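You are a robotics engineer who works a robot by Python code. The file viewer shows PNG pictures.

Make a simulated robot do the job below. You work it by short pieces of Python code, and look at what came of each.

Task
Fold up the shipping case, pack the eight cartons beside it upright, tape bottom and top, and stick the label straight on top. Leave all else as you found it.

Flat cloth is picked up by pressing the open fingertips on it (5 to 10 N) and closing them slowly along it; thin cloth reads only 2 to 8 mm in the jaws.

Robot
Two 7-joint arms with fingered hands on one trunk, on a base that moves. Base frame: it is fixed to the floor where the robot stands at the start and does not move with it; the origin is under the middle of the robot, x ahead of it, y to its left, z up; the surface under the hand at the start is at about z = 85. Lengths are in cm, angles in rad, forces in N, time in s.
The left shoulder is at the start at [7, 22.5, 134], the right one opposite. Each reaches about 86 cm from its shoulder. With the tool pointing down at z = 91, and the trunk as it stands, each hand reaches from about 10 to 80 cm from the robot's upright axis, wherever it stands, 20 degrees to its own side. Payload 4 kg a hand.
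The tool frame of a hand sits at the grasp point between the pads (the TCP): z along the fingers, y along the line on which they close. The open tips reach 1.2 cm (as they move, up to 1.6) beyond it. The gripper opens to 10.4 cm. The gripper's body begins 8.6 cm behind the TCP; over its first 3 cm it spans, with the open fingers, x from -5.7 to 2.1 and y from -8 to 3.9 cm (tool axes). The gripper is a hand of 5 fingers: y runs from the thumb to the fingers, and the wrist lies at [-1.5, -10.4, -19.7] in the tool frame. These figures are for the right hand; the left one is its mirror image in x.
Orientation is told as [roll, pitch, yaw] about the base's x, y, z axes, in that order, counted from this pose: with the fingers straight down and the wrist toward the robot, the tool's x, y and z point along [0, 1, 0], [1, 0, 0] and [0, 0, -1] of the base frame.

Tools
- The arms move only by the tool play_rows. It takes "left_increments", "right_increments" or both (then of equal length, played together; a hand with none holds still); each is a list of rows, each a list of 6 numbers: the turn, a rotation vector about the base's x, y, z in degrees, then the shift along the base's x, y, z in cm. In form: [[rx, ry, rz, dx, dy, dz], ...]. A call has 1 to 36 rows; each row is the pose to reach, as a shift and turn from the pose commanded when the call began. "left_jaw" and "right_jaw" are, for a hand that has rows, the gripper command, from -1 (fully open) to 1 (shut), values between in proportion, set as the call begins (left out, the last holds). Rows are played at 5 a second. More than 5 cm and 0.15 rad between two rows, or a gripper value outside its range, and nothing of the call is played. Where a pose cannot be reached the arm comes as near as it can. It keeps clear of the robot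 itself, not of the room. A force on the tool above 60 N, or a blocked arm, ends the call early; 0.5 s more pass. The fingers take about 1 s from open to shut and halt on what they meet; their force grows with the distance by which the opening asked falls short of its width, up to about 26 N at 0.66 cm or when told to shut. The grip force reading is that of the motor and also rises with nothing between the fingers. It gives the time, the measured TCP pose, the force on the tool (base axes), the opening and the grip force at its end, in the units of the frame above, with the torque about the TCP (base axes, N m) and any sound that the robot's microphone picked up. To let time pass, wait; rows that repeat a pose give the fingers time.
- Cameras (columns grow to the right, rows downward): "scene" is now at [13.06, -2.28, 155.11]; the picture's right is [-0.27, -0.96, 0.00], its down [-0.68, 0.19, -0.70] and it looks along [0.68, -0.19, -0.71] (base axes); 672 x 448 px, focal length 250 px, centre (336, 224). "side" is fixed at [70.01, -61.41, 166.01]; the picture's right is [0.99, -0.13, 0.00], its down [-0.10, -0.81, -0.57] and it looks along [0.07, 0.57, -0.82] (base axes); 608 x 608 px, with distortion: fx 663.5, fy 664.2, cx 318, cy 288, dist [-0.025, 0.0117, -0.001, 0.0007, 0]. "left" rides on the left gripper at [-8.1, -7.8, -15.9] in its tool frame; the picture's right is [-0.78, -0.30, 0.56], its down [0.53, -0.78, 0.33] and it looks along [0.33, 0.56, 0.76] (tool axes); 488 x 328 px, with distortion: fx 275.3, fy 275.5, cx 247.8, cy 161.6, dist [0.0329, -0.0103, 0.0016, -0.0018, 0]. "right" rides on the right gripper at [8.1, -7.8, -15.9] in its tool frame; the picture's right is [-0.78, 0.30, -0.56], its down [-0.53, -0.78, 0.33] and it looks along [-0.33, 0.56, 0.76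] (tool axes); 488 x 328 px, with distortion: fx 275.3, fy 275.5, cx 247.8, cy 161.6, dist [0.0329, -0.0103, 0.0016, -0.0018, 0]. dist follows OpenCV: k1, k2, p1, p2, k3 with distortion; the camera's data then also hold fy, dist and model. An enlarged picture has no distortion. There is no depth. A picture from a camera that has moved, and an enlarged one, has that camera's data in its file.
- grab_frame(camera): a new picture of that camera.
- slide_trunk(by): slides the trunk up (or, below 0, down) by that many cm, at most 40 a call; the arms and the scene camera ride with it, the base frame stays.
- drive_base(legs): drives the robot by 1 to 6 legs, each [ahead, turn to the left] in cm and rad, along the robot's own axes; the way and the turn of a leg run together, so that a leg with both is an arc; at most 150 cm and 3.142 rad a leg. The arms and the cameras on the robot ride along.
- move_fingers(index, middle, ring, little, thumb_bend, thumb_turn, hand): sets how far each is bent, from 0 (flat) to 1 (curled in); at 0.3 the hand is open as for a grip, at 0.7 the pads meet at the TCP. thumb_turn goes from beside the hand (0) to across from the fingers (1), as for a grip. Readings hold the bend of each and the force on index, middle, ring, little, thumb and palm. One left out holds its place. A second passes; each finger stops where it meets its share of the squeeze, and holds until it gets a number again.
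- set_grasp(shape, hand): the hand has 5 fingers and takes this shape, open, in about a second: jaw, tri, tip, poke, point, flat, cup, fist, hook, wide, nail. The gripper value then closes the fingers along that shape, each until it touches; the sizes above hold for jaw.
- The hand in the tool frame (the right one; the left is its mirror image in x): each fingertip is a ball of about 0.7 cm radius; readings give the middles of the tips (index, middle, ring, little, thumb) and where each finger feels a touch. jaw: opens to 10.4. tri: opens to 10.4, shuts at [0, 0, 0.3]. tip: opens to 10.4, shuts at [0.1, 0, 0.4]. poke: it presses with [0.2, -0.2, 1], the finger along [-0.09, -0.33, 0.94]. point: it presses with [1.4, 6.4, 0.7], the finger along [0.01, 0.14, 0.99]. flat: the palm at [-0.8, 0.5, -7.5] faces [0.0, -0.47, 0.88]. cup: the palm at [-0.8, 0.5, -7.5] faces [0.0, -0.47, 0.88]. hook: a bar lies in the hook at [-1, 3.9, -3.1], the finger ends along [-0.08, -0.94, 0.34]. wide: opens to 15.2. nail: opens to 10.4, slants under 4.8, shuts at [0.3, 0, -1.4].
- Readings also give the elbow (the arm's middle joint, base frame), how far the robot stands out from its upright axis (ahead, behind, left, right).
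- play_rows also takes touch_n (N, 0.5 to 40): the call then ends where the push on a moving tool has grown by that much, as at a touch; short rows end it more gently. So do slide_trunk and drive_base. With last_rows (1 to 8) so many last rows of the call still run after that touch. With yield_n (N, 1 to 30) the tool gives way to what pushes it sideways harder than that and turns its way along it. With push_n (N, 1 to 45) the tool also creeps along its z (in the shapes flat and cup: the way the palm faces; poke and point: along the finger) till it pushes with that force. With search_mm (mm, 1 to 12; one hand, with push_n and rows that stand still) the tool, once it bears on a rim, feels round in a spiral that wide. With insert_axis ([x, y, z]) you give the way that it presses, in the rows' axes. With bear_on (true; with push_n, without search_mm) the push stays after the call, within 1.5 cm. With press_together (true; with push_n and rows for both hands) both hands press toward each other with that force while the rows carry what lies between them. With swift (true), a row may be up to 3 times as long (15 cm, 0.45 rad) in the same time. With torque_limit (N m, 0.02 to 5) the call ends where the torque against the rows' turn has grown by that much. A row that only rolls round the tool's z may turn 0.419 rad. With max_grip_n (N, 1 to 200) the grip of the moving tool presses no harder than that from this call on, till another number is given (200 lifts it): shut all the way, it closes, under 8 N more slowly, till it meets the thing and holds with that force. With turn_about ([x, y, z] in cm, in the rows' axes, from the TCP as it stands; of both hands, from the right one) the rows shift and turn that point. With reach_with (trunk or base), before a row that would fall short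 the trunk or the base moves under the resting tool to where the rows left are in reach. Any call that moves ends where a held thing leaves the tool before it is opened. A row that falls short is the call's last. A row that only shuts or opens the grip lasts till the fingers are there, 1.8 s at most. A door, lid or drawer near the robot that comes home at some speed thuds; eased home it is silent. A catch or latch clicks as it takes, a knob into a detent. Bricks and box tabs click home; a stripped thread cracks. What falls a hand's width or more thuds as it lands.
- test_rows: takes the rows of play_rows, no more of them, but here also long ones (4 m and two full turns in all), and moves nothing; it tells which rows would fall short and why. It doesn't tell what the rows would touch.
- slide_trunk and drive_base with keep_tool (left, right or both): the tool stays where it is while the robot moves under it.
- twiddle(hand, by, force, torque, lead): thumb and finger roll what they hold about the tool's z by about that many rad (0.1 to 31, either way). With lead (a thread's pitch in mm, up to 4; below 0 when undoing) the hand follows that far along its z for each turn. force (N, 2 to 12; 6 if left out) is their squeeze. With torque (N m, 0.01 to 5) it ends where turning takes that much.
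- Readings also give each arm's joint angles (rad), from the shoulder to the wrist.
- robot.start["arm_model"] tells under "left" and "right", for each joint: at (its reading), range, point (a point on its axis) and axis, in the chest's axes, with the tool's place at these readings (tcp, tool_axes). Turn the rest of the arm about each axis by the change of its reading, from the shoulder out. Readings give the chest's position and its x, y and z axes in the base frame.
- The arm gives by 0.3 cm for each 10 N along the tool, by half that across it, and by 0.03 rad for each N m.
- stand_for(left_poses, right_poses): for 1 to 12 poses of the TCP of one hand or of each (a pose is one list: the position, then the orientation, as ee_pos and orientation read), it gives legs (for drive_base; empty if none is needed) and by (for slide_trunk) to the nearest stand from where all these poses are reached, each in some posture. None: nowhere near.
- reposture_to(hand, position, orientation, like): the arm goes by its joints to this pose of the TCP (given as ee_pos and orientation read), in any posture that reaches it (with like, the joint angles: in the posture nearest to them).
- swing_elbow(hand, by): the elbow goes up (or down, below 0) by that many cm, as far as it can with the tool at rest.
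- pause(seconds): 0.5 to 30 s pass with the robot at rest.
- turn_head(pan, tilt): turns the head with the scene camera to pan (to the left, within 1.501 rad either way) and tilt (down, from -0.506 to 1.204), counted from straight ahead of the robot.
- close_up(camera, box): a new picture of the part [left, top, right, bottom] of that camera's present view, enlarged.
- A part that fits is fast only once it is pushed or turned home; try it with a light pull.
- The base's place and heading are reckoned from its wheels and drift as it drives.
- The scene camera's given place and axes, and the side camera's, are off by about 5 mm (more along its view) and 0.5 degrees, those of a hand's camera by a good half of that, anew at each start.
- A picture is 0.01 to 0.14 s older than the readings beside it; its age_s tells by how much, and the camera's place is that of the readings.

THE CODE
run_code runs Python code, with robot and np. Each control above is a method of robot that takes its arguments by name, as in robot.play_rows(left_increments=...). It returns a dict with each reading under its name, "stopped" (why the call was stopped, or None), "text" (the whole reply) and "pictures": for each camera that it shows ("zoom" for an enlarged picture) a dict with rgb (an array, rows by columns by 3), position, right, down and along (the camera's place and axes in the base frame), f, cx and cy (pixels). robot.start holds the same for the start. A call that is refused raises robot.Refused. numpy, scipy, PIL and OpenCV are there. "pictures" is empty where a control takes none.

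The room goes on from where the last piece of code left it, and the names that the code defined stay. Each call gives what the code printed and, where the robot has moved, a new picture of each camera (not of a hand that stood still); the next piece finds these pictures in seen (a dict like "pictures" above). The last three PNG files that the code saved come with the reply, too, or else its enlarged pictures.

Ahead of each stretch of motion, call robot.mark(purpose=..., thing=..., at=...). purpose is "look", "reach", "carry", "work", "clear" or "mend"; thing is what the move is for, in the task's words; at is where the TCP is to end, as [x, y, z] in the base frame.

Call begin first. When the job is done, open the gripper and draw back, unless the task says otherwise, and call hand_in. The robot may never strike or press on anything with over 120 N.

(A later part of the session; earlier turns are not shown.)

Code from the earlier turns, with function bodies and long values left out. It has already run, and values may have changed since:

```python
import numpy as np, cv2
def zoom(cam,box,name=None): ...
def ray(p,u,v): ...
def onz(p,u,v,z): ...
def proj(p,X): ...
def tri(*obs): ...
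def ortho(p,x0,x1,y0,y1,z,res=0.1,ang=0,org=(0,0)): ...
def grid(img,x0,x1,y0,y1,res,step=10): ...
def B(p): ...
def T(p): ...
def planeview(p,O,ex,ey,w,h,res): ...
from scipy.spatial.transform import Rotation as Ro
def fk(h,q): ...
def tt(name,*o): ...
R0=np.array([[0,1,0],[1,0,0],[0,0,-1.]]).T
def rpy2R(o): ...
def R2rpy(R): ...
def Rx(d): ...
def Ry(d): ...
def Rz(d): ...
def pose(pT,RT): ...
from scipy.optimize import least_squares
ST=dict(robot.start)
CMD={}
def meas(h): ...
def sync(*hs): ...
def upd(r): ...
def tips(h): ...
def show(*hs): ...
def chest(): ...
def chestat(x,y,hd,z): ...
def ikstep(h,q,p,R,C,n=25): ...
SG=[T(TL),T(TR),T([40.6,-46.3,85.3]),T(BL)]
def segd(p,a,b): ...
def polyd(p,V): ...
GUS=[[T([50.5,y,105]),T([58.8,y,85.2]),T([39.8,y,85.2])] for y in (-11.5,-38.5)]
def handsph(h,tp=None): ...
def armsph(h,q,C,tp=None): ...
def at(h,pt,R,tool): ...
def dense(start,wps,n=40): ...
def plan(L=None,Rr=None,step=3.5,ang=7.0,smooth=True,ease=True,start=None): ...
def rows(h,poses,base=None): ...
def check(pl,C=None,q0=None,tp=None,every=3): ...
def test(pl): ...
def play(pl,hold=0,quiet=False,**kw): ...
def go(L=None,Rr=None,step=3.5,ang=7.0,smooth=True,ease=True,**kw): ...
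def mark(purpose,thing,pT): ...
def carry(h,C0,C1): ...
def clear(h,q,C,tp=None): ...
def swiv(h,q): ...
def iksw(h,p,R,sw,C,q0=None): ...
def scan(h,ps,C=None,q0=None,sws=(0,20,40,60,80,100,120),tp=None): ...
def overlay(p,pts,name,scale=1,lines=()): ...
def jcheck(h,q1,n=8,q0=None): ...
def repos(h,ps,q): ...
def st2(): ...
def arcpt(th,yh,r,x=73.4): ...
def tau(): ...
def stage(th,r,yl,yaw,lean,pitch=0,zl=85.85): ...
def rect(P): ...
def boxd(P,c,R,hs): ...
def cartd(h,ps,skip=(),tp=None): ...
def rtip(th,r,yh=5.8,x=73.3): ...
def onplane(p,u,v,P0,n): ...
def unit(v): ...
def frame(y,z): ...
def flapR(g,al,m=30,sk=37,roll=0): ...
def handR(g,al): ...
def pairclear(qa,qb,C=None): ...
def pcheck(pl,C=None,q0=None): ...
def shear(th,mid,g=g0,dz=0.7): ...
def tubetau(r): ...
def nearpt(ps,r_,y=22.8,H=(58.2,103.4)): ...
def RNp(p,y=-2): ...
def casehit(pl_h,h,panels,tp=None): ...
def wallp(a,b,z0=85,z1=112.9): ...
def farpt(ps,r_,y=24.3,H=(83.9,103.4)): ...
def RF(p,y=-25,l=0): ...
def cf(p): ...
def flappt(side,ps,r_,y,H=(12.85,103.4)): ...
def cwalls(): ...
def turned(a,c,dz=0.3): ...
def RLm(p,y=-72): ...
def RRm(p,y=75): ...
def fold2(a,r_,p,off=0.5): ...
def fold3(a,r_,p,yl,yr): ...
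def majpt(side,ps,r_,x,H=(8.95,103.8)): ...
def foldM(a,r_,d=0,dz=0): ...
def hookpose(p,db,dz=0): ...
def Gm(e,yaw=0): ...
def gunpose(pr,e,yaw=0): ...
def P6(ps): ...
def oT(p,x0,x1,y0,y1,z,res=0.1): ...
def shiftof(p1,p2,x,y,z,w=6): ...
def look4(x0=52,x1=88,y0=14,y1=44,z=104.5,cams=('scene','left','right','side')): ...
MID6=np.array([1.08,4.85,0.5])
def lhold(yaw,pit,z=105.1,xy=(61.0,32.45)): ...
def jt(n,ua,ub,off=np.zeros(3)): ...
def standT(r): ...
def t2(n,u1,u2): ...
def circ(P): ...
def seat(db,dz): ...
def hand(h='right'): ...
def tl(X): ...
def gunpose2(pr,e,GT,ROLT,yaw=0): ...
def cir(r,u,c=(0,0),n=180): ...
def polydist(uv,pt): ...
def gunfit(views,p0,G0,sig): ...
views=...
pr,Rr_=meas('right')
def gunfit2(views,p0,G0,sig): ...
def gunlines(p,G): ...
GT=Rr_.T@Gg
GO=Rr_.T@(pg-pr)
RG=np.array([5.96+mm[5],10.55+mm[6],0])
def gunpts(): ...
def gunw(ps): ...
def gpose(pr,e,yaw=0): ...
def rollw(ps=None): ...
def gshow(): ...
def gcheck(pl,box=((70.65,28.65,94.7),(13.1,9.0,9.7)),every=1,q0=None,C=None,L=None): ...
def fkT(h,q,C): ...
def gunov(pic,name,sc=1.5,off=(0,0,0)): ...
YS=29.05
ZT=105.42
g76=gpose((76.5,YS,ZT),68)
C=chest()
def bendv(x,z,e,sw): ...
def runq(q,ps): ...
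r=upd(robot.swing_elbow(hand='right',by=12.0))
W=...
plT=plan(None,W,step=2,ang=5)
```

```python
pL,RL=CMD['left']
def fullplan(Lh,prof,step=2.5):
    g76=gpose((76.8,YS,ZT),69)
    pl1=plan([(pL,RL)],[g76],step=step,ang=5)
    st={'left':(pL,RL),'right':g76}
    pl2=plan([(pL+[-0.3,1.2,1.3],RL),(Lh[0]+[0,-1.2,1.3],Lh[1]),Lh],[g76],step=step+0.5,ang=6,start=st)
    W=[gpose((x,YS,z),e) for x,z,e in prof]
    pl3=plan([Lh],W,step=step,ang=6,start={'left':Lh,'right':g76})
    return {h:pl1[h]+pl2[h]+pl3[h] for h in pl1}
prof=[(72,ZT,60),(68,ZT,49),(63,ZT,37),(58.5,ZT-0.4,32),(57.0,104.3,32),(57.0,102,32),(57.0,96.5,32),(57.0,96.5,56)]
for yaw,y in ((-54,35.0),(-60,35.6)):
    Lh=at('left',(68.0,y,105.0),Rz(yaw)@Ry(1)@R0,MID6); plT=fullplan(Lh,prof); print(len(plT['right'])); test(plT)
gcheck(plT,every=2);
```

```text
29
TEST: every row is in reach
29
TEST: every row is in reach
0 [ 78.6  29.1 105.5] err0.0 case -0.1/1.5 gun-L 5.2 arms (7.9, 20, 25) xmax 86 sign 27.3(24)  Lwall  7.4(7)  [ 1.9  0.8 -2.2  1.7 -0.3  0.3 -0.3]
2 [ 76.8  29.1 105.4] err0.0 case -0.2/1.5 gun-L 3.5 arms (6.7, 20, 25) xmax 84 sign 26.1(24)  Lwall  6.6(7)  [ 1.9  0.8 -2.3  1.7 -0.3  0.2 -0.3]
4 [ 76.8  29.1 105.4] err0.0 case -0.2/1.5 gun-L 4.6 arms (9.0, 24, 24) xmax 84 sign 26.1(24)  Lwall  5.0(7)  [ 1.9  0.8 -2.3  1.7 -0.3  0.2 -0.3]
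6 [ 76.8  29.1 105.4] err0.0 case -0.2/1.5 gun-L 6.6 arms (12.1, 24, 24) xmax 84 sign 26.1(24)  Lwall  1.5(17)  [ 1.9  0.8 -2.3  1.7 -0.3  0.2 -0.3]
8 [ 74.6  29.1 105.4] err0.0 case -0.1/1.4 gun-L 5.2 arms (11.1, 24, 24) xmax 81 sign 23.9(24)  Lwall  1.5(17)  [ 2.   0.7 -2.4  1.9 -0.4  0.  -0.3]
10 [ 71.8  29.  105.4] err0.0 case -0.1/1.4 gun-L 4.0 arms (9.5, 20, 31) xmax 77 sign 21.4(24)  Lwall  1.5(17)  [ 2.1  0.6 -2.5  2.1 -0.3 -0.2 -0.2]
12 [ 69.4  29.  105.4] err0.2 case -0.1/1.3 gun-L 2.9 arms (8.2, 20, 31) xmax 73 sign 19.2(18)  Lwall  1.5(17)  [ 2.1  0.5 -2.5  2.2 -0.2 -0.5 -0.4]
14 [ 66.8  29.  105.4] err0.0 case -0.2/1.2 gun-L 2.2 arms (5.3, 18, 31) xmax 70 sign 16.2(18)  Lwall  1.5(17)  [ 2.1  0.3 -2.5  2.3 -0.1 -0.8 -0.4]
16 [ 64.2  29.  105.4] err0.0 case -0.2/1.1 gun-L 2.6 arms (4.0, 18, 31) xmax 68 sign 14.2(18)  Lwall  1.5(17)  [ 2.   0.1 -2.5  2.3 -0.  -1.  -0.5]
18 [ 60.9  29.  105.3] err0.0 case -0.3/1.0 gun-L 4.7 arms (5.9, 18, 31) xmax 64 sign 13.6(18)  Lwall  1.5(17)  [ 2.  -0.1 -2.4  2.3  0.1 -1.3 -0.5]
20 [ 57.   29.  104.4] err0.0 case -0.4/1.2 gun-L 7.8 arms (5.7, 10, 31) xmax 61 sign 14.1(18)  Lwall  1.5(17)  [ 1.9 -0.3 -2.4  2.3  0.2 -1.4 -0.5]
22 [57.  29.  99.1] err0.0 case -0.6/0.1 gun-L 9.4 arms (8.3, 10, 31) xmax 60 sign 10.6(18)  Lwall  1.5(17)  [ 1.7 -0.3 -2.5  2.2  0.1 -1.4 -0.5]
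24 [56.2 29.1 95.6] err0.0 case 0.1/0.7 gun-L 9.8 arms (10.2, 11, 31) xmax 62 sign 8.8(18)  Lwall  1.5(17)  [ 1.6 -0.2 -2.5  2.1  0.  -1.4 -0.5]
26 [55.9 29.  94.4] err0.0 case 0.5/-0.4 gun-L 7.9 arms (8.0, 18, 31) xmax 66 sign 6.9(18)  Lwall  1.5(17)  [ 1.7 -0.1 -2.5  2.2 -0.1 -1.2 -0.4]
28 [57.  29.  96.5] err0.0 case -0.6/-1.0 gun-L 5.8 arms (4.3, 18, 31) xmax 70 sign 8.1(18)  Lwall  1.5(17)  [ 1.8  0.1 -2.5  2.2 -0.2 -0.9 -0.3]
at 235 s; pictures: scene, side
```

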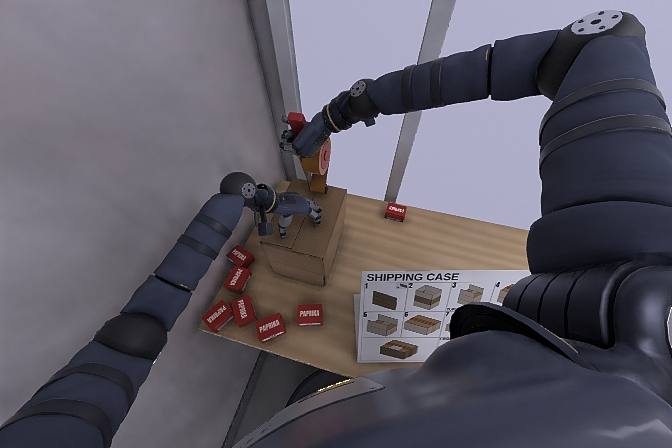

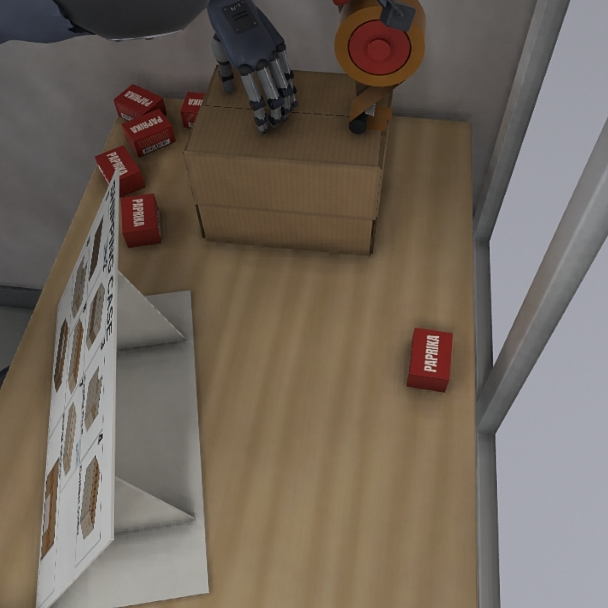

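```python
def rpath(pts,step=1.2,ang=3.0,y=None,yaw=0):
    y=YS if y is None else y
    P=np.array(pts,float); seg=np.maximum(np.linalg.norm(np.diff(P[:,:2],axis=0),axis=1)/step,np.abs(np.diff(P[:,2]))/ang); s=np.r_[0,np.cumsum(seg)]
    N=int(np.ceil(s[-1])); t=np.arange(1,N+1)/N*s[-1]
    return [gpose((np.interp(a,s,P[:,0]),y,np.interp(a,s,P[:,1])),np.interp(a,s,P[:,2]),yaw) for a in t]
Lh=at('left',(68.0,35.0,104.85),Rz(-54)@Ry(1)@R0,MID6)
ZT=105.4
r1=rpath([(80.3,105.55,70),(79.3,ZT,70),(76.8,ZT,69)],step=1.0); g76=r1[-1]
pl2=plan([(pL+[-0.3,1.2,1.4],RL),(Lh[0]+[0,-1.2,1.4],Lh[1]),Lh],[g76],step=2.4,ang=6,start={'left':(pL,RL),'right':g76})
pl={'left':[(pL,RL)]*len(r1)+pl2['left'],'right':r1+pl2['right']}
r=play(pl,hold=2); gshow(); print([l for l in r['text'].split('\n') if 'mean' in l or 'sound' in l]); print(tips('left').round(2))
z3=zoom('side',[180,40,420,280],'c.png'); z2=zoom('scene',[240,140,380,280],'b.png')
```

```text
["left joints allow a turn about the tool's z of: [0.524, -2.269]", "right joints allow a turn about the tool's z of: [4.538, -0.175]", 'heard: rip']
left p [ 64.22  38.18 105.47] rpy [ -0.   0. -54.] F [-0.6 -1.3  6.4] Tq [-0.24 -0.21 -0.12] w 8.2 ff [0.0, 6.4, 0.0, 0.0, 0.0, 0.1] elb [ 29.  44. 124.] q [ 0.9   0.11 -0.83  1.02  1.23 -1.33 -1.07]
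right p [ 73.52  34.76 126.13] rpy [-79.  49. 170.] F [ 0.1 -0.1 -0.4] Tq [ 0.06 -0.    0.04] w 3.79 ff [6.3, 8.0, 8.0, 15.7, 20.3, 33.8] elb [ 70. -12. 151.] q [ 1.94  0.78 -2.29  1.76 -0.35  0.22 -0.26]
roller [ 76.57  28.75 105.77] e 68.8 u [ 0.   -1.    0.01] cmd [ 76.8   29.05 105.4 ]
['left_mean force: [-1.12, -0.39, 5.97]', 'right_mean force: [-0.18, 0.08, -0.04]']
[[ 66.53  33.87 105.01]
 [ 67.92  34.71 105.16]
 [ 69.28  35.87 105.43]
 [ 70.71  36.66 106.95]
 [ 61.35  42.28 105.25]]
at 238 s; pictures: scene, right, left, side, c.png, b.png
```

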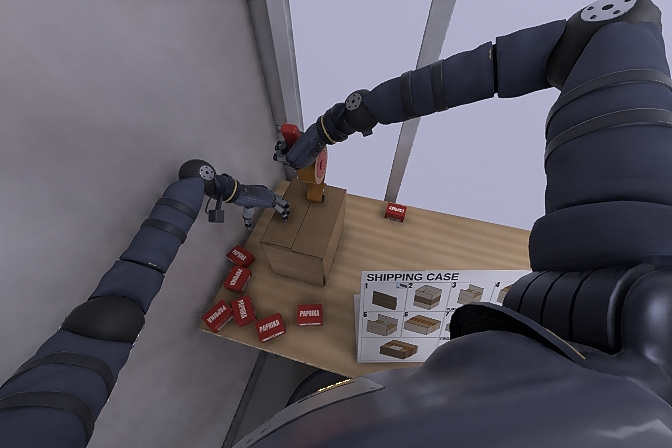

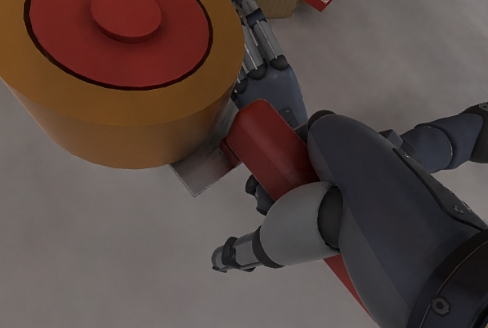

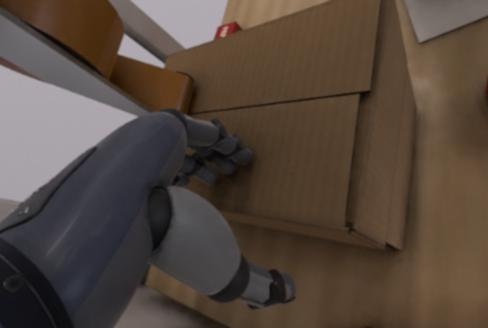

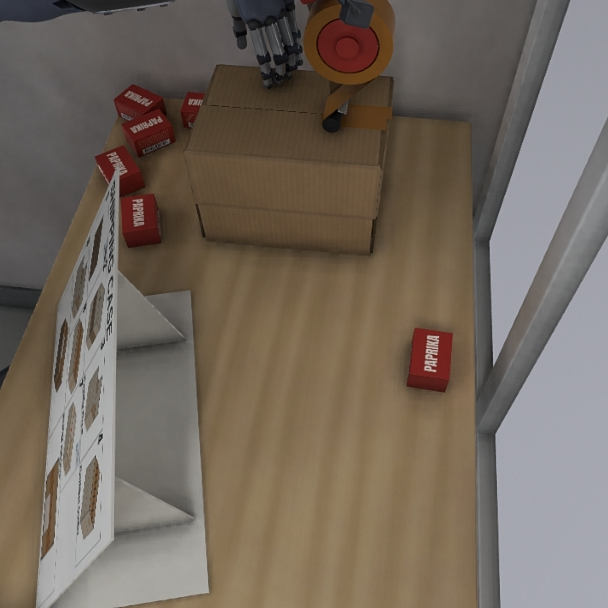

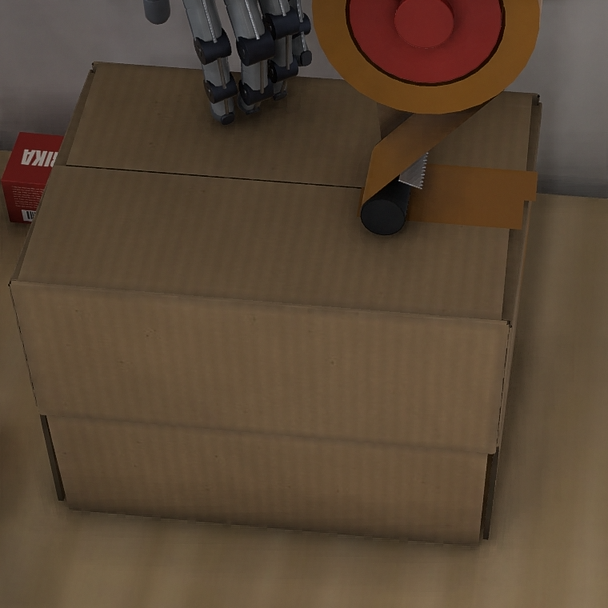

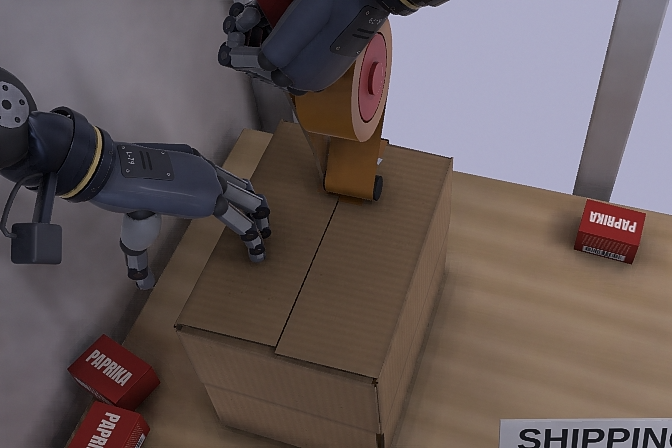

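```python
YS=29.25
ps=rpath([(76.8,105.4,69),(75,105.33,66.5),(72,105.3,60),(68,105.25,49),(63,105.2,37),(59.8,105.15,33)],step=1.5,ang=3.5)
pl={'right':ps}; test(pl)
r=play(pl,hold=2); gshow(); show('left'); print([l for l in r['text'].split('\n') if 'mean' in l or 'sound' in l])
z3=zoom('side',[150,20,420,290],'c.png'); z2=zoom('scene',[220,140,380,300],'b.png')
```

```text
TEST: every row is in reach
["right joints allow a turn about the tool's z of: [1.396, -1.047]", 'heard: rip, rip']
right p [ 45.02  35.19 120.1 ] rpy [-133.   82.  119.] F [-0.3  0.1  1.5] Tq [-0.08 -0.47  0.03] w 3.77 ff [4.3, 10.3, 7.8, 15.3, 22.9, 34.2] elb [ 65.   9. 142.] q [ 1.56  0.15 -2.17  2.31  0.09 -1.41 -1.06]
roller [ 59.54  29.2  105.5 ] e 32.4 u [-0.01 -1.   -0.  ] cmd [ 59.8   29.25 105.15]
left p [ 64.22  38.2  105.51] rpy [  0.   0. -54.] F [-1.4 -1.6  6.4] Tq [-0.25 -0.22 -0.1 ] w 8.2 ff [0.0, 6.4, 0.0, 0.0, 0.0, 0.0] elb [ 29.  44. 124.] q [ 0.9   0.11 -0.83  1.02  1.23 -1.32 -1.07]
['left_mean force: [-0.91, -1.2, 6.13]', 'right_mean force: [0.51, 0.2, 1.36]']
at 241 s; pictures: scene, right, side, c.png, b.png
```

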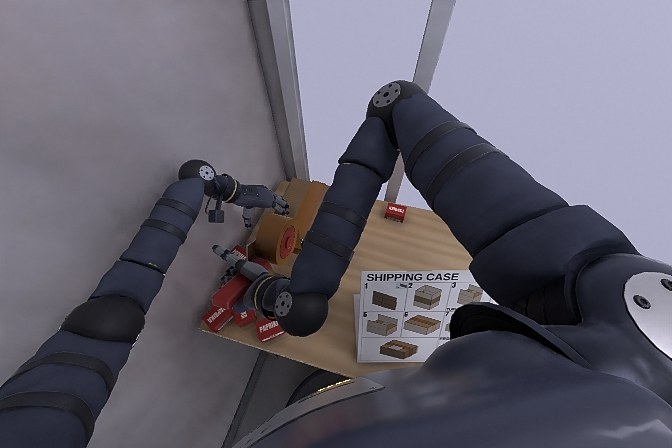

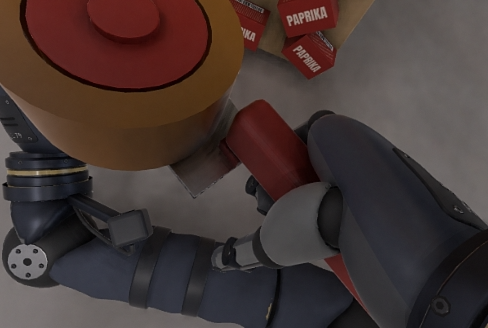

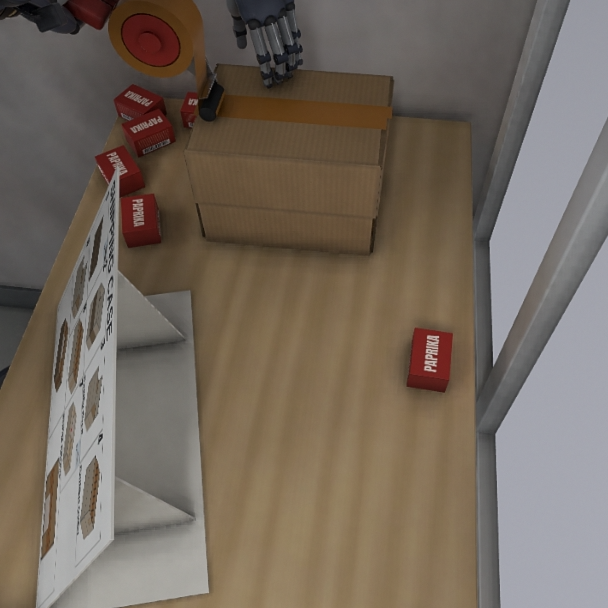

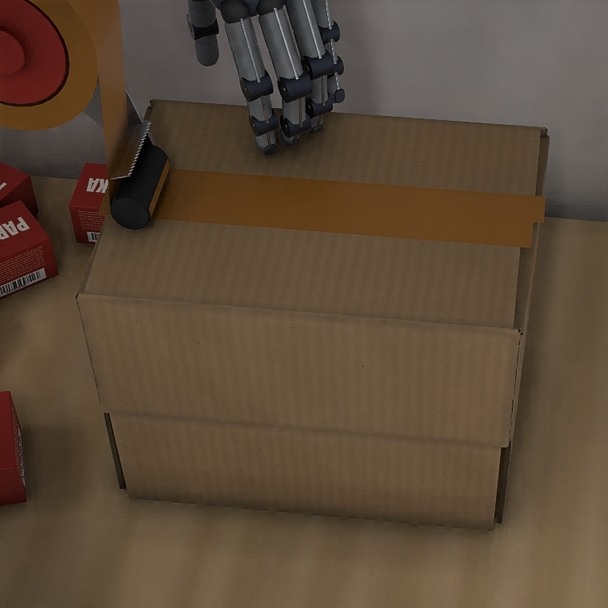

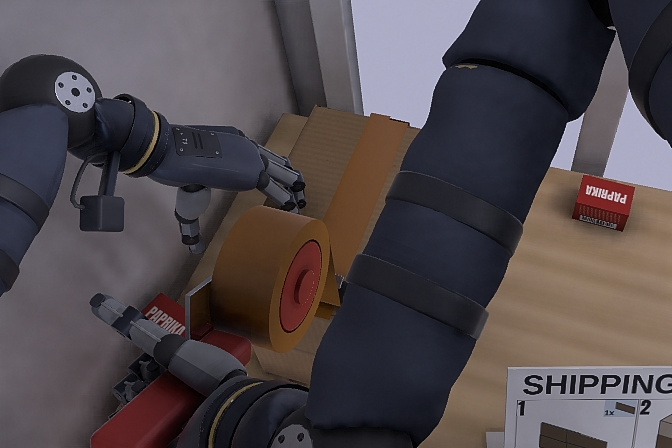

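```python
ps=rpath([(59.8,105.15,33),(58.1,105.15,32),(57.3,105.2,31),(57.15,104.6,31),(57.25,103.5,31),(57.3,98.0,31)],step=0.7,ang=3)
pL,RL=CMD['left']; pl={'right':ps,'left':[(pL+[0,0,-0.15],RL)]*len(ps)}; test(pl)
r=play(pl,hold=2); gshow(); print([l for l in r['text'].split('\n') if 'mean' in l or 'sound' in l])
z3=zoom('side',[110,40,310,240],'c.png'); z1=zoom('left',[220,0,488,220],'a.png')
```

```text
TEST: every row is in reach
["left joints allow a turn about the tool's z of: [0.524, -1.745]", "right joints allow a turn about the tool's z of: [1.222, -0.873]", 'heard: rip']
right p [ 42.08  35.15 112.25] rpy [-137.   82.  114.] F [-2.8 -0.3 -4.4] Tq [ 0.26  0.69 -0.16] w 3.83 ff [9.8, 9.6, 7.3, 13.4, 23.0, 37.3] elb [ 63.   4. 127.] q [ 1.06  0.23 -2.05  2.14 -0.21 -1.41 -1.37]
left p [ 64.25  38.19 105.51] rpy [  0.  -0. -54.] F [-0.2 -0.1  8.6] Tq [-0.31 -0.36 -0.03] w 8.21 ff [0.0, 9.5, 0.0, 0.1, 0.1, 0.0] elb [ 29.  44. 124.] q [ 0.9   0.11 -0.83  1.02  1.24 -1.32 -1.07]
roller [56.69 29.22 97.72] e 31.9 u [-0.01 -1.   -0.01] cmd [57.3  29.25 98.  ]
['left_mean force: [-0.56, 0.07, 9.91]', 'right_mean force: [-2.72, 1.02, -4.08]']
at 244 s; pictures: scene, right, side, c.png, a.png
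```

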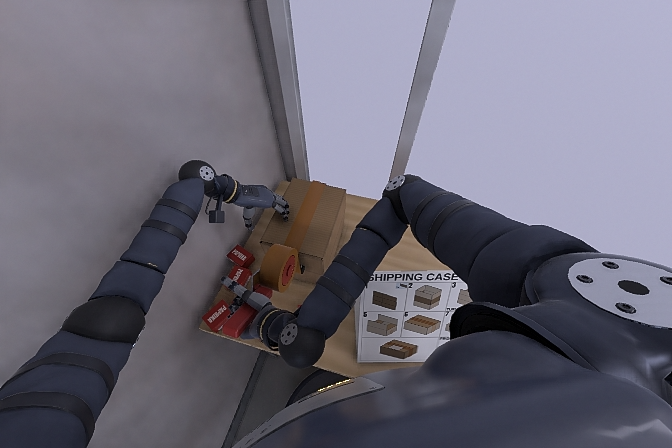

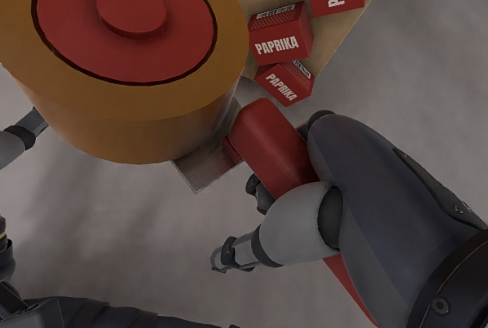

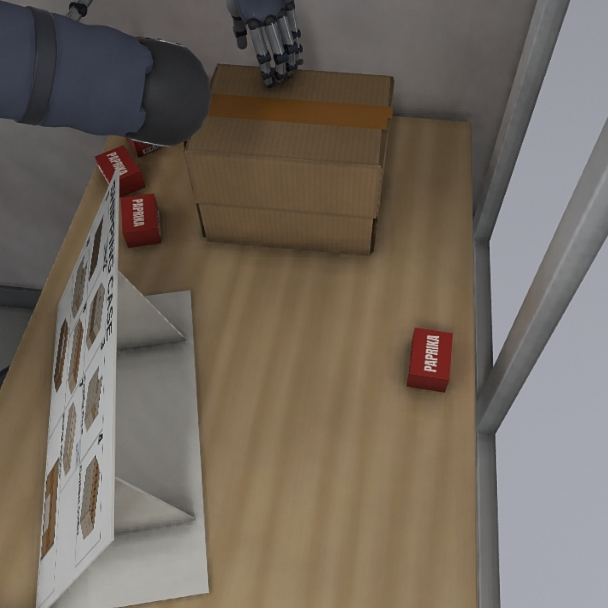

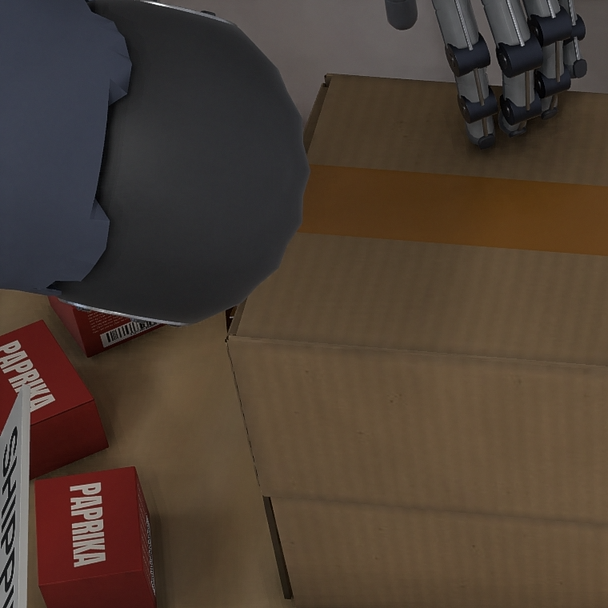

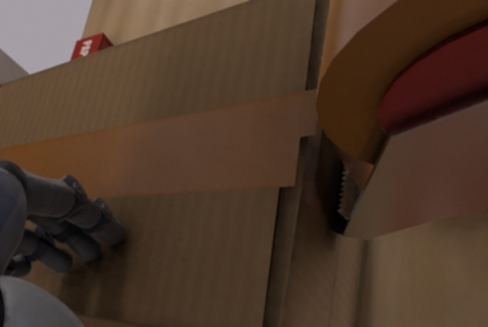

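```python
z2=zoom('scene',[250,225,330,295],'b.png'); z1=zoom('left',[350,50,460,160],'a.png')
print(clear('right',np.array(ST['right_joint angles']),chest()))
ps=rpath([(57.3,98.0,31),(57.45,97.1,34),(57.5,97.1,50),(57.2,97.1,58)],step=0.7,ang=3); gcheck({'right':ps},every=2); test({'right':ps})
```

```text
sign 8.4(11) wall 18.0(31) elb [ 63.   4. 127.]
0 [57.4 29.2 97.4] err0.0 case -1.1/-0.4 gun-L 8.7 arms (8.4, 11, 31) xmax 69 sign 8.6(12)  Lwall  2.7(17)  [ 1.1  0.3 -2.   2.1 -0.2 -1.4 -1.4]
2 [57.5 29.2 97.1] err0.0 case -1.1/-0.7 gun-L 7.7 arms (7.0, 18, 31) xmax 71 sign 8.7(18)  Lwall  2.7(17)  [ 1.1  0.3 -2.   2.2 -0.1 -1.3 -1.3]
4 [57.5 29.2 97.1] err0.0 case -1.1/-1.0 gun-L 6.8 arms (5.0, 18, 31) xmax 72 sign 8.4(18)  Lwall  2.7(17)  [ 1.2  0.4 -2.   2.2 -0.1 -1.1 -1.3]
6 [57.5 29.2 97.1] err0.0 case -1.1/-1.2 gun-L 5.9 arms (3.2, 18, 31) xmax 73 sign 8.4(18)  Lwall  2.7(17)  [ 1.2  0.5 -1.9  2.2  0.  -1.  -1.3]
8 [57.3 29.2 97.1] err0.0 case -0.9/-1.3 gun-L 5.1 arms (1.9, 18, 31) xmax 74 sign 8.6(18)  Lwall  2.7(17)  [ 1.2  0.6 -1.9  2.2  0.1 -0.9 -1.2]
9 [57.2 29.2 97.1] err0.0 case -0.8/-1.3 gun-L 4.9 arms (1.5, 18, 31) xmax 75 sign 8.9(18)  Lwall  2.7(17)  [ 1.3  0.6 -1.9  2.2  0.1 -0.8 -1.2]
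TEST: every row is in reach
at 244 s; pictures: scene, side, b.png, a.png
```

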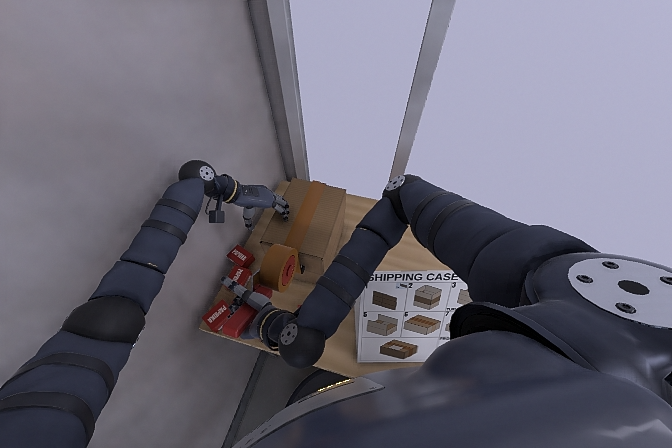

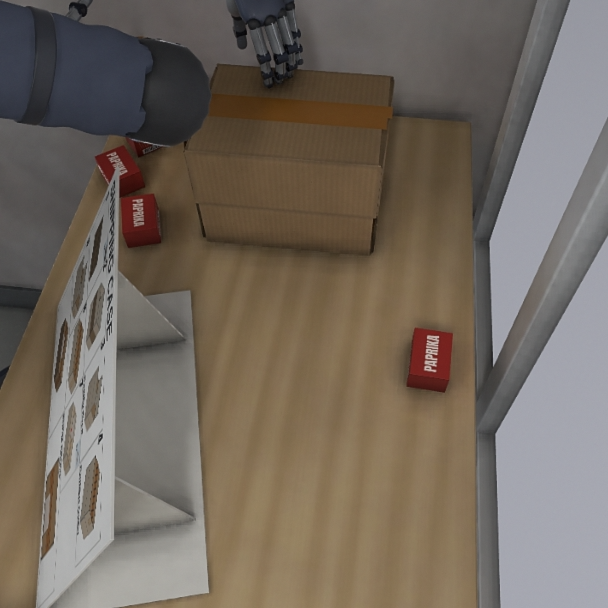

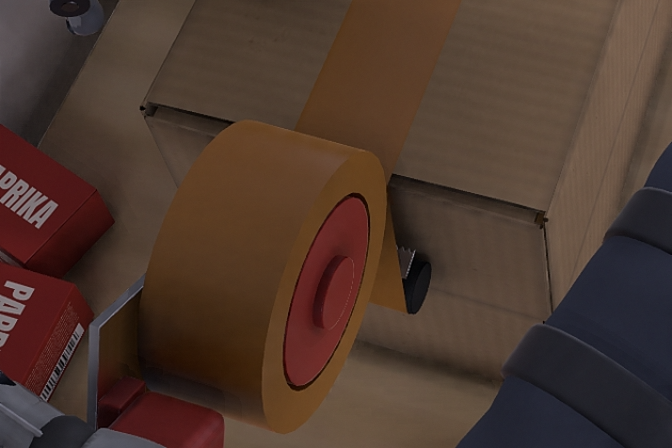

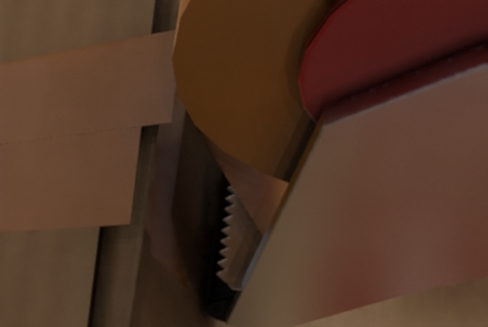

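```python
ps=rpath([(57.3,98.0,31),(57.45,97.1,34),(57.5,97.1,48),(57.3,97.1,53)],step=0.7,ang=3)
r=play({'right':ps},hold=2); gshow(); show('left'); print([l for l in r['text'].split('\n') if 'mean' in l or 'sound' in l])
z2=zoom('scene',[250,225,330,295],'b.png'); z1=zoom('left',[330,40,470,180],'a.png'); z3=zoom('side',[110,40,310,240],'c.png')
```

```text
["right joints allow a turn about the tool's z of: [3.665, -1.571]"]
right p [ 48.1   35.19 116.19] rpy [-86.  64. 164.] F [-6.1  0.  -1.2] Tq [ 0.03  0.71 -0.35] w 3.86 ff [11.6, 9.7, 7.2, 12.8, 24.1, 37.6] elb [ 68.  -4. 133.] q [ 1.21  0.53 -1.88  2.25  0.07 -0.96 -1.25]
roller [56.23 29.24 97.26] e 53.9 u [-0.01 -1.   -0.  ] cmd [57.3  29.25 97.1 ]
left p [ 64.26  38.24 105.54] rpy [  0.  -0. -54.] F [ 2.6 -0.4  7. ] Tq [-0.3  -0.31  0.07] w 8.27 ff [0.0, 8.0, 0.1, 0.1, 0.1, 0.1] elb [ 29.  44. 124.] q [ 0.9   0.11 -0.83  1.01  1.23 -1.31 -1.07]
['left_mean force: [2.91, -0.58, 7.45]', 'right_mean force: [-6.98, 0.8, -0.25]']
at 246 s; pictures: scene, right, side, b.png, a.png, c.png
```

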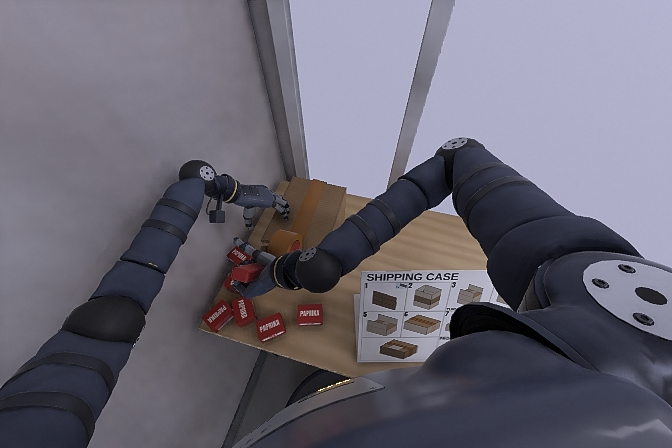

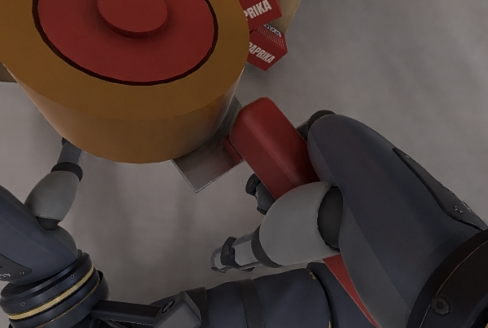

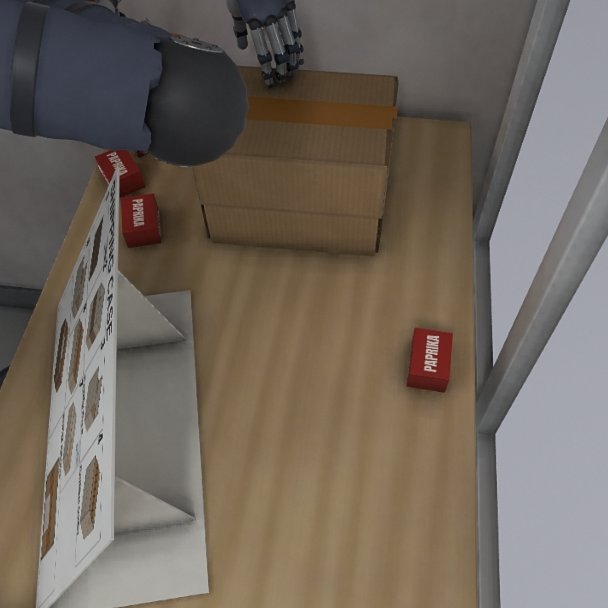

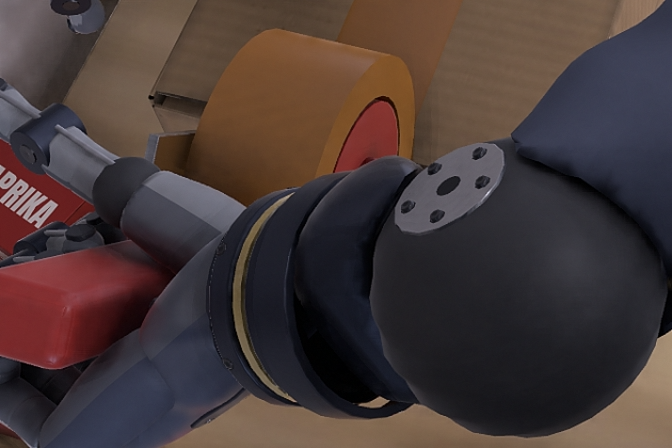

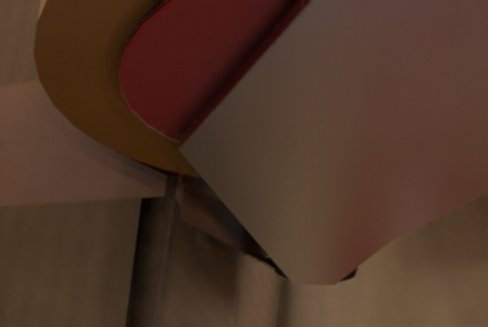

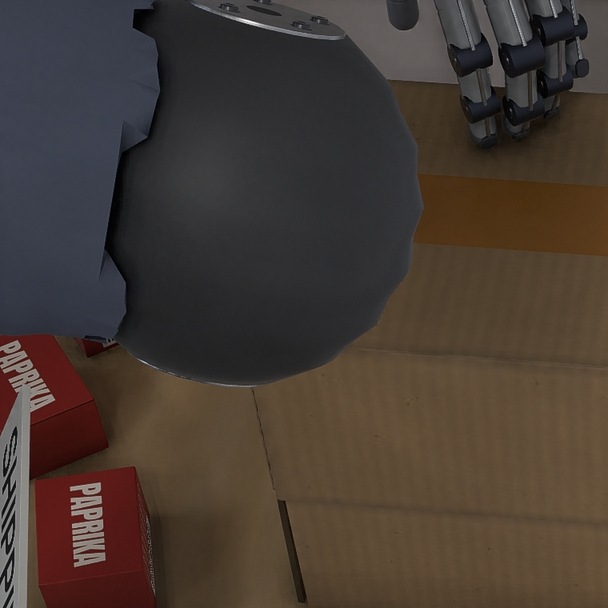

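```python
ps=rpath([(57.3,97.1,53),(56.0,97.0,53),(54.6,96.3,53)],step=0.7,ang=3)
r=play({'right':ps},hold=2); gshow(); show('left'); print([l for l in r['text'].split('\n') if 'mean' in l or 'sound' in l])
z2=zoom('scene',[250,225,330,295],'b.png'); z1=zoom('left',[350,60,488,200],'a.png')
```

```text
["right joints allow a turn about the tool's z of: [3.491, -1.396]"]
right p [ 45.83  35.13 115.13] rpy [-87.  65. 164.] F [-0.2  0.1 -3.9] Tq [0.25 0.21 0.  ] w 3.86 ff [8.5, 9.7, 7.0, 13.3, 24.5, 35.6] elb [ 67.  -2. 131.] q [ 1.16  0.46 -1.9   2.25  0.01 -1.04 -1.24]
roller [54.41 29.25 96.37] e 52.7 u [-0. -1. -0.] cmd [54.6  29.25 96.3 ]
left p [ 64.37  38.24 105.6 ] rpy [  0.  -0. -54.] F [ 1.6 -1.9  8.6] Tq [-0.34 -0.34  0.  ] w 8.16 ff [0.1, 8.5, 0.0, 0.0, 0.0, 0.1] elb [ 29.  44. 124.] q [ 0.9   0.11 -0.83  1.01  1.24 -1.32 -1.07]
['left_mean force: [1.7, -1.5, 8.62]', 'right_mean force: [-0.27, -0.14, -4.43]']
at 248 s; pictures: scene, right, side, b.png, a.png
```

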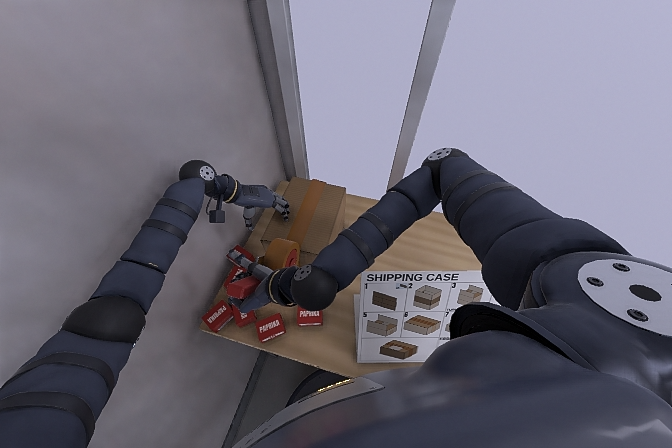

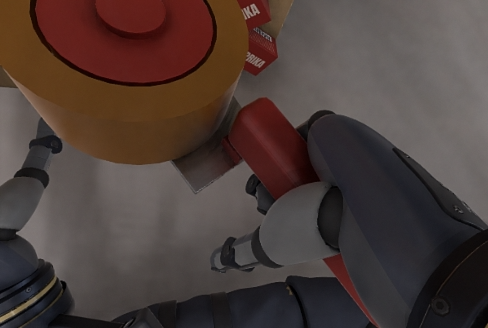

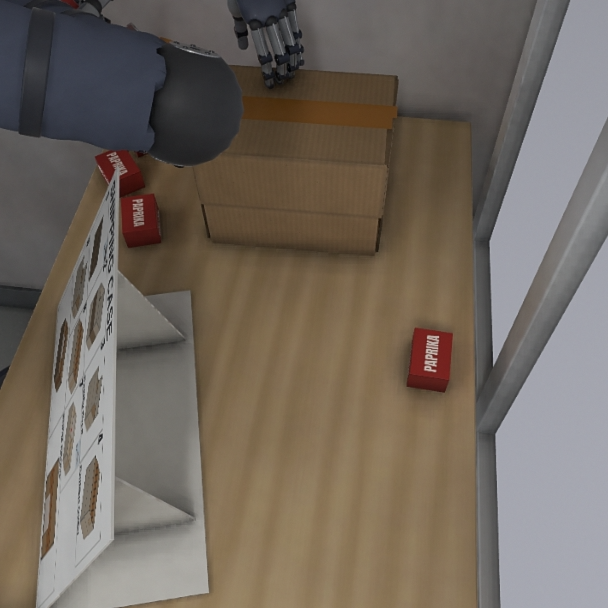

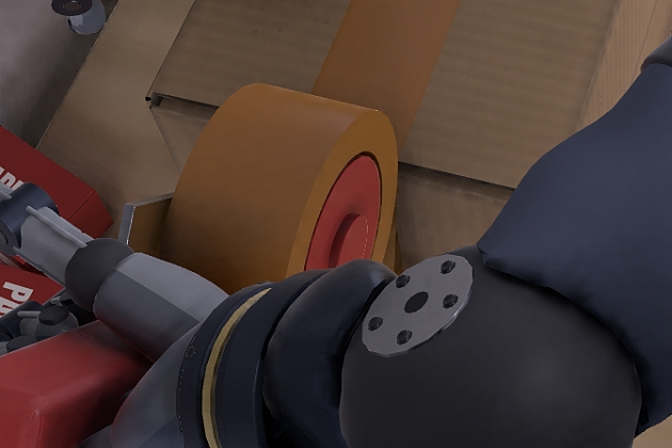

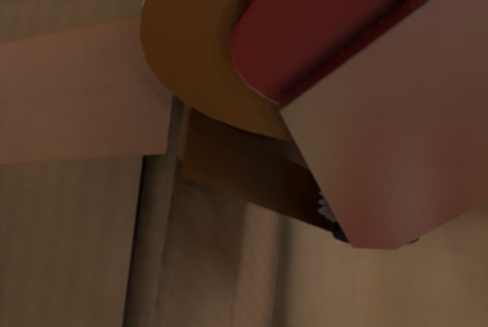

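```python
z1=zoom('left',[390,85,470,155]); im=np.clip(z1['rgb'].astype(float)*2.8,0,255).astype(np.uint8); zz=dict(z1,rgb=im)
p,G=rollw(); yl=YS+2.4
overlay(zz,[(58.2,yl,104.2),(58.2,yl,102),(58.2,yl,100),(58.2,yl,98),(58.2,yl,96),(58.2,yl,94),p+G@np.array([0,1.2,-2.4]),p+G@np.array([-2.53,-1.04,-2.4])],'a.png',2.4)
```

```text
at 248 s; pictures: a.png
```

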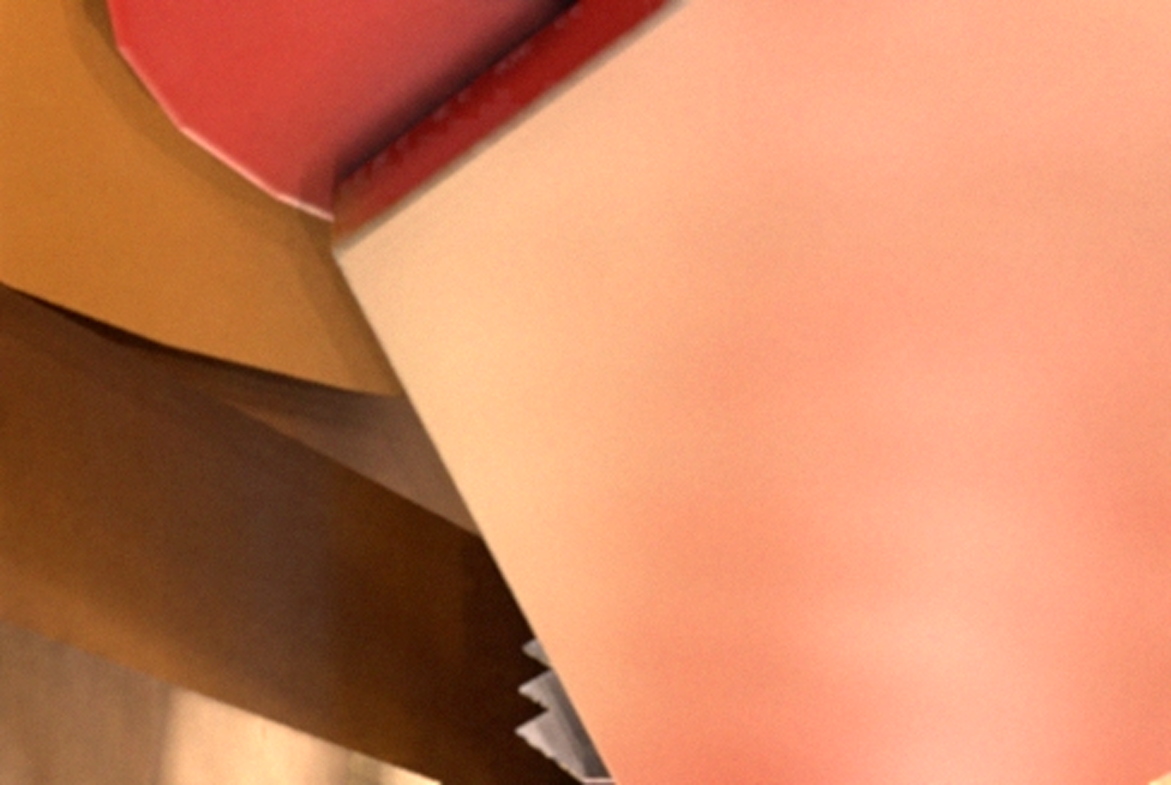

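```python
z1=zoom('left',[370,100,470,180]); im=np.clip(z1['rgb'].astype(float)*2.6,0,255).astype(np.uint8); zz=dict(z1,rgb=im)
pts=[(58.2,yl,z) for z in (104.2,102,100,98,96,94)]+[p+G@np.array([0,1.2,-2.4]),p+G@np.array([-2.53,-1.04,-2.4])]
overlay(zz,pts,'a.png',2.4); print((proj(zz,[B(x) for x in pts])*2.4).round(0))
```

```text
[[ 13. 323.]
 [ 88. 448.]
 [146. 544.]
 [196. 627.]
 [240. 701.]
 [279. 765.]
 [650. 737.]
 [518. 604.]]
at 248 s; pictures: a.png
```

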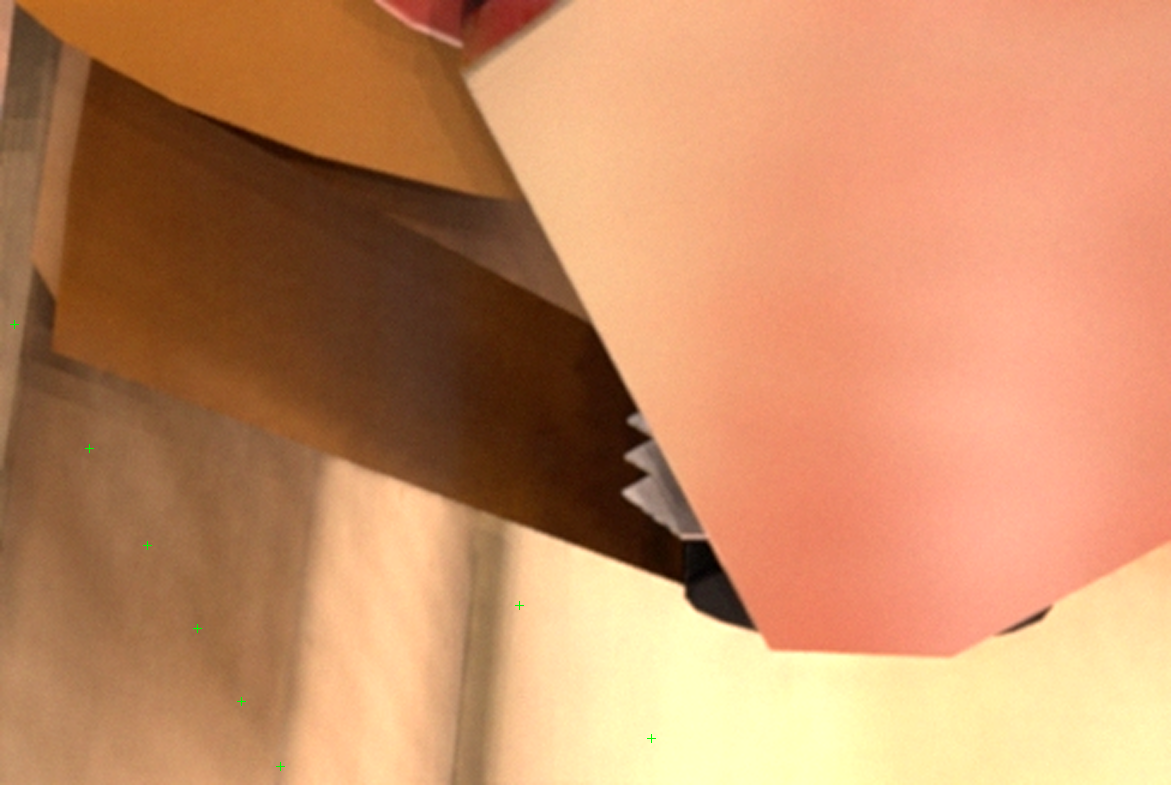

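```python
from scipy.ndimage import map_coordinates,gaussian_filter
CAL=dict(pic=views[0][0],pose=(pr.copy(),Rr_.copy()),GT=GT.copy(),GO=GO.copy())
def camtool(pic,pose):
    p,R=pose; f=lambda v:R.T@T(v); return dict(pic,position=R.T@(T(pic['position'])-p),right=f(pic['right']),down=f(pic['down']),along=f(pic['along']))
def edgepts():
    E=[]
    for r_,u_ in ((5.34,2.4),(3.72,2.42),(5.34,-2.4)):
        c=cir(r_,u_,n=121); t=np.roll(c,-1,0)-c
        for a,b_ in zip(c[:-1],t[:-1]):
            if u_<0 and not(-4.2<a[0]<0.5 and a[1]<0): continue
            E.append((a,b_/np.linalg.norm(b_)))
    for s in np.linspace(0.3,1.6,5): E.append((np.array([-1.31,-7.43+s,-2.85]),np.array([0,1.,0])))
    for s in np.linspace(0.3,2.3,7): E.append((np.array([-1.31+s,-7.43,-2.85]),np.array([1.,0,0])))
    return np.array([e[0] for e in E]),np.array([e[1] for e in E])
EP,ET=edgepts()
def guntrack(pic,pose,GT1,GO1):
    c0=camtool(CAL['pic'],CAL['pose']); c1=camtool(pic,pose)
    I0=gaussian_filter(CAL['pic']['rgb'].astype(float),(0.8,0.8,0)); I1=gaussian_filter(pic['rgb'].astype(float),(0.8,0.8,0))
    def pr_(c,G,O):
        a=proj(c,EP@G.T+O); b=proj(c,(EP+0.05*ET)@G.T+O); t=b-a; t/=np.linalg.norm(t,axis=1)[:,None]; return a,np.c_[-t[:,1],t[:,0]]
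    def edge(I,a,n,w):
        s=np.arange(-w,w+.01,0.25); P=a[:,None]+n[:,None]*s[None,:,None]
        V=np.stack([map_coordinates(I[...,k],[P[...,1],P[...,0]],order=1,mode='nearest') for k in range(3)],-1); V=np.log(V+10)
        g=np.linalg.norm(V[:,4:]-V[:,:-4],axis=2); i=g.argmax(1); return s[2:-2][i],g.max(1)
    a0,n0=pr_(c0,CAL['GT'],CAL['GO']); d0,g0=edge(I0,a0,n0,5)
    piv=np.array([0,0,-6.]); G,O=GT1.copy(),GO1.copy()
    for w in (14,8,5):
        a1,n1=pr_(c1,G,O); d1,g1=edge(I1,a1+n1*d0[:,None],n1,w); tgt=a1+n1*d1[:,None]
        ok=(a0[:,0]>8)&(a0[:,1]>8)&(a1[:,0]>8)&(a1[:,1]>8)&(g0>0.05)&(g1>0.05)
        def app(x): Q=Ro.from_rotvec(x[:3]).as_matrix(); return Q@CAL['GT'],piv+Q@(CAL['GO']-piv)+x[3:]
        def f(x): a,_=pr_(c1,*app(x)); return np.r_[((a-tgt)*n1).sum(1)[ok],x[3:]*12]
        s=least_squares(f,np.zeros(6),loss='soft_l1',f_scale=0.7); G,O=app(s.x)
    print('n',ok.sum(),'rms %.2f'%np.sqrt(np.mean(s.fun**2)),'rot(b,f,u) deg',np.degrees(CAL['GT'].T@s.x[:3]).round(2),'shift',(CAL['GT'].T@s.x[3:]).round(2),'roller moved (b,f,u)',(CAL['GT'].T@(O+G@RG-CAL['GO']-CAL['GT']@RG)).round(2))
    return G,O
zh=robot.grab_frame(camera='right')['pictures']['right']
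G1,O1=guntrack(zh,meas('right'),GT,GO)
p_,R_=meas('right'); overlay(zh,[],'a.png',2.2,gunlines(p_+R_@O1,R_@G1))
```

```text
n 134 rms 1.08 rot(b,f,u) deg [ 2.18 -0.77 -1.3 ] shift [ 0.07 -0.02  0.24] roller moved (b,f,u) [ 0.54 -0.12  1.09]
at 248 s; pictures: a.png
```

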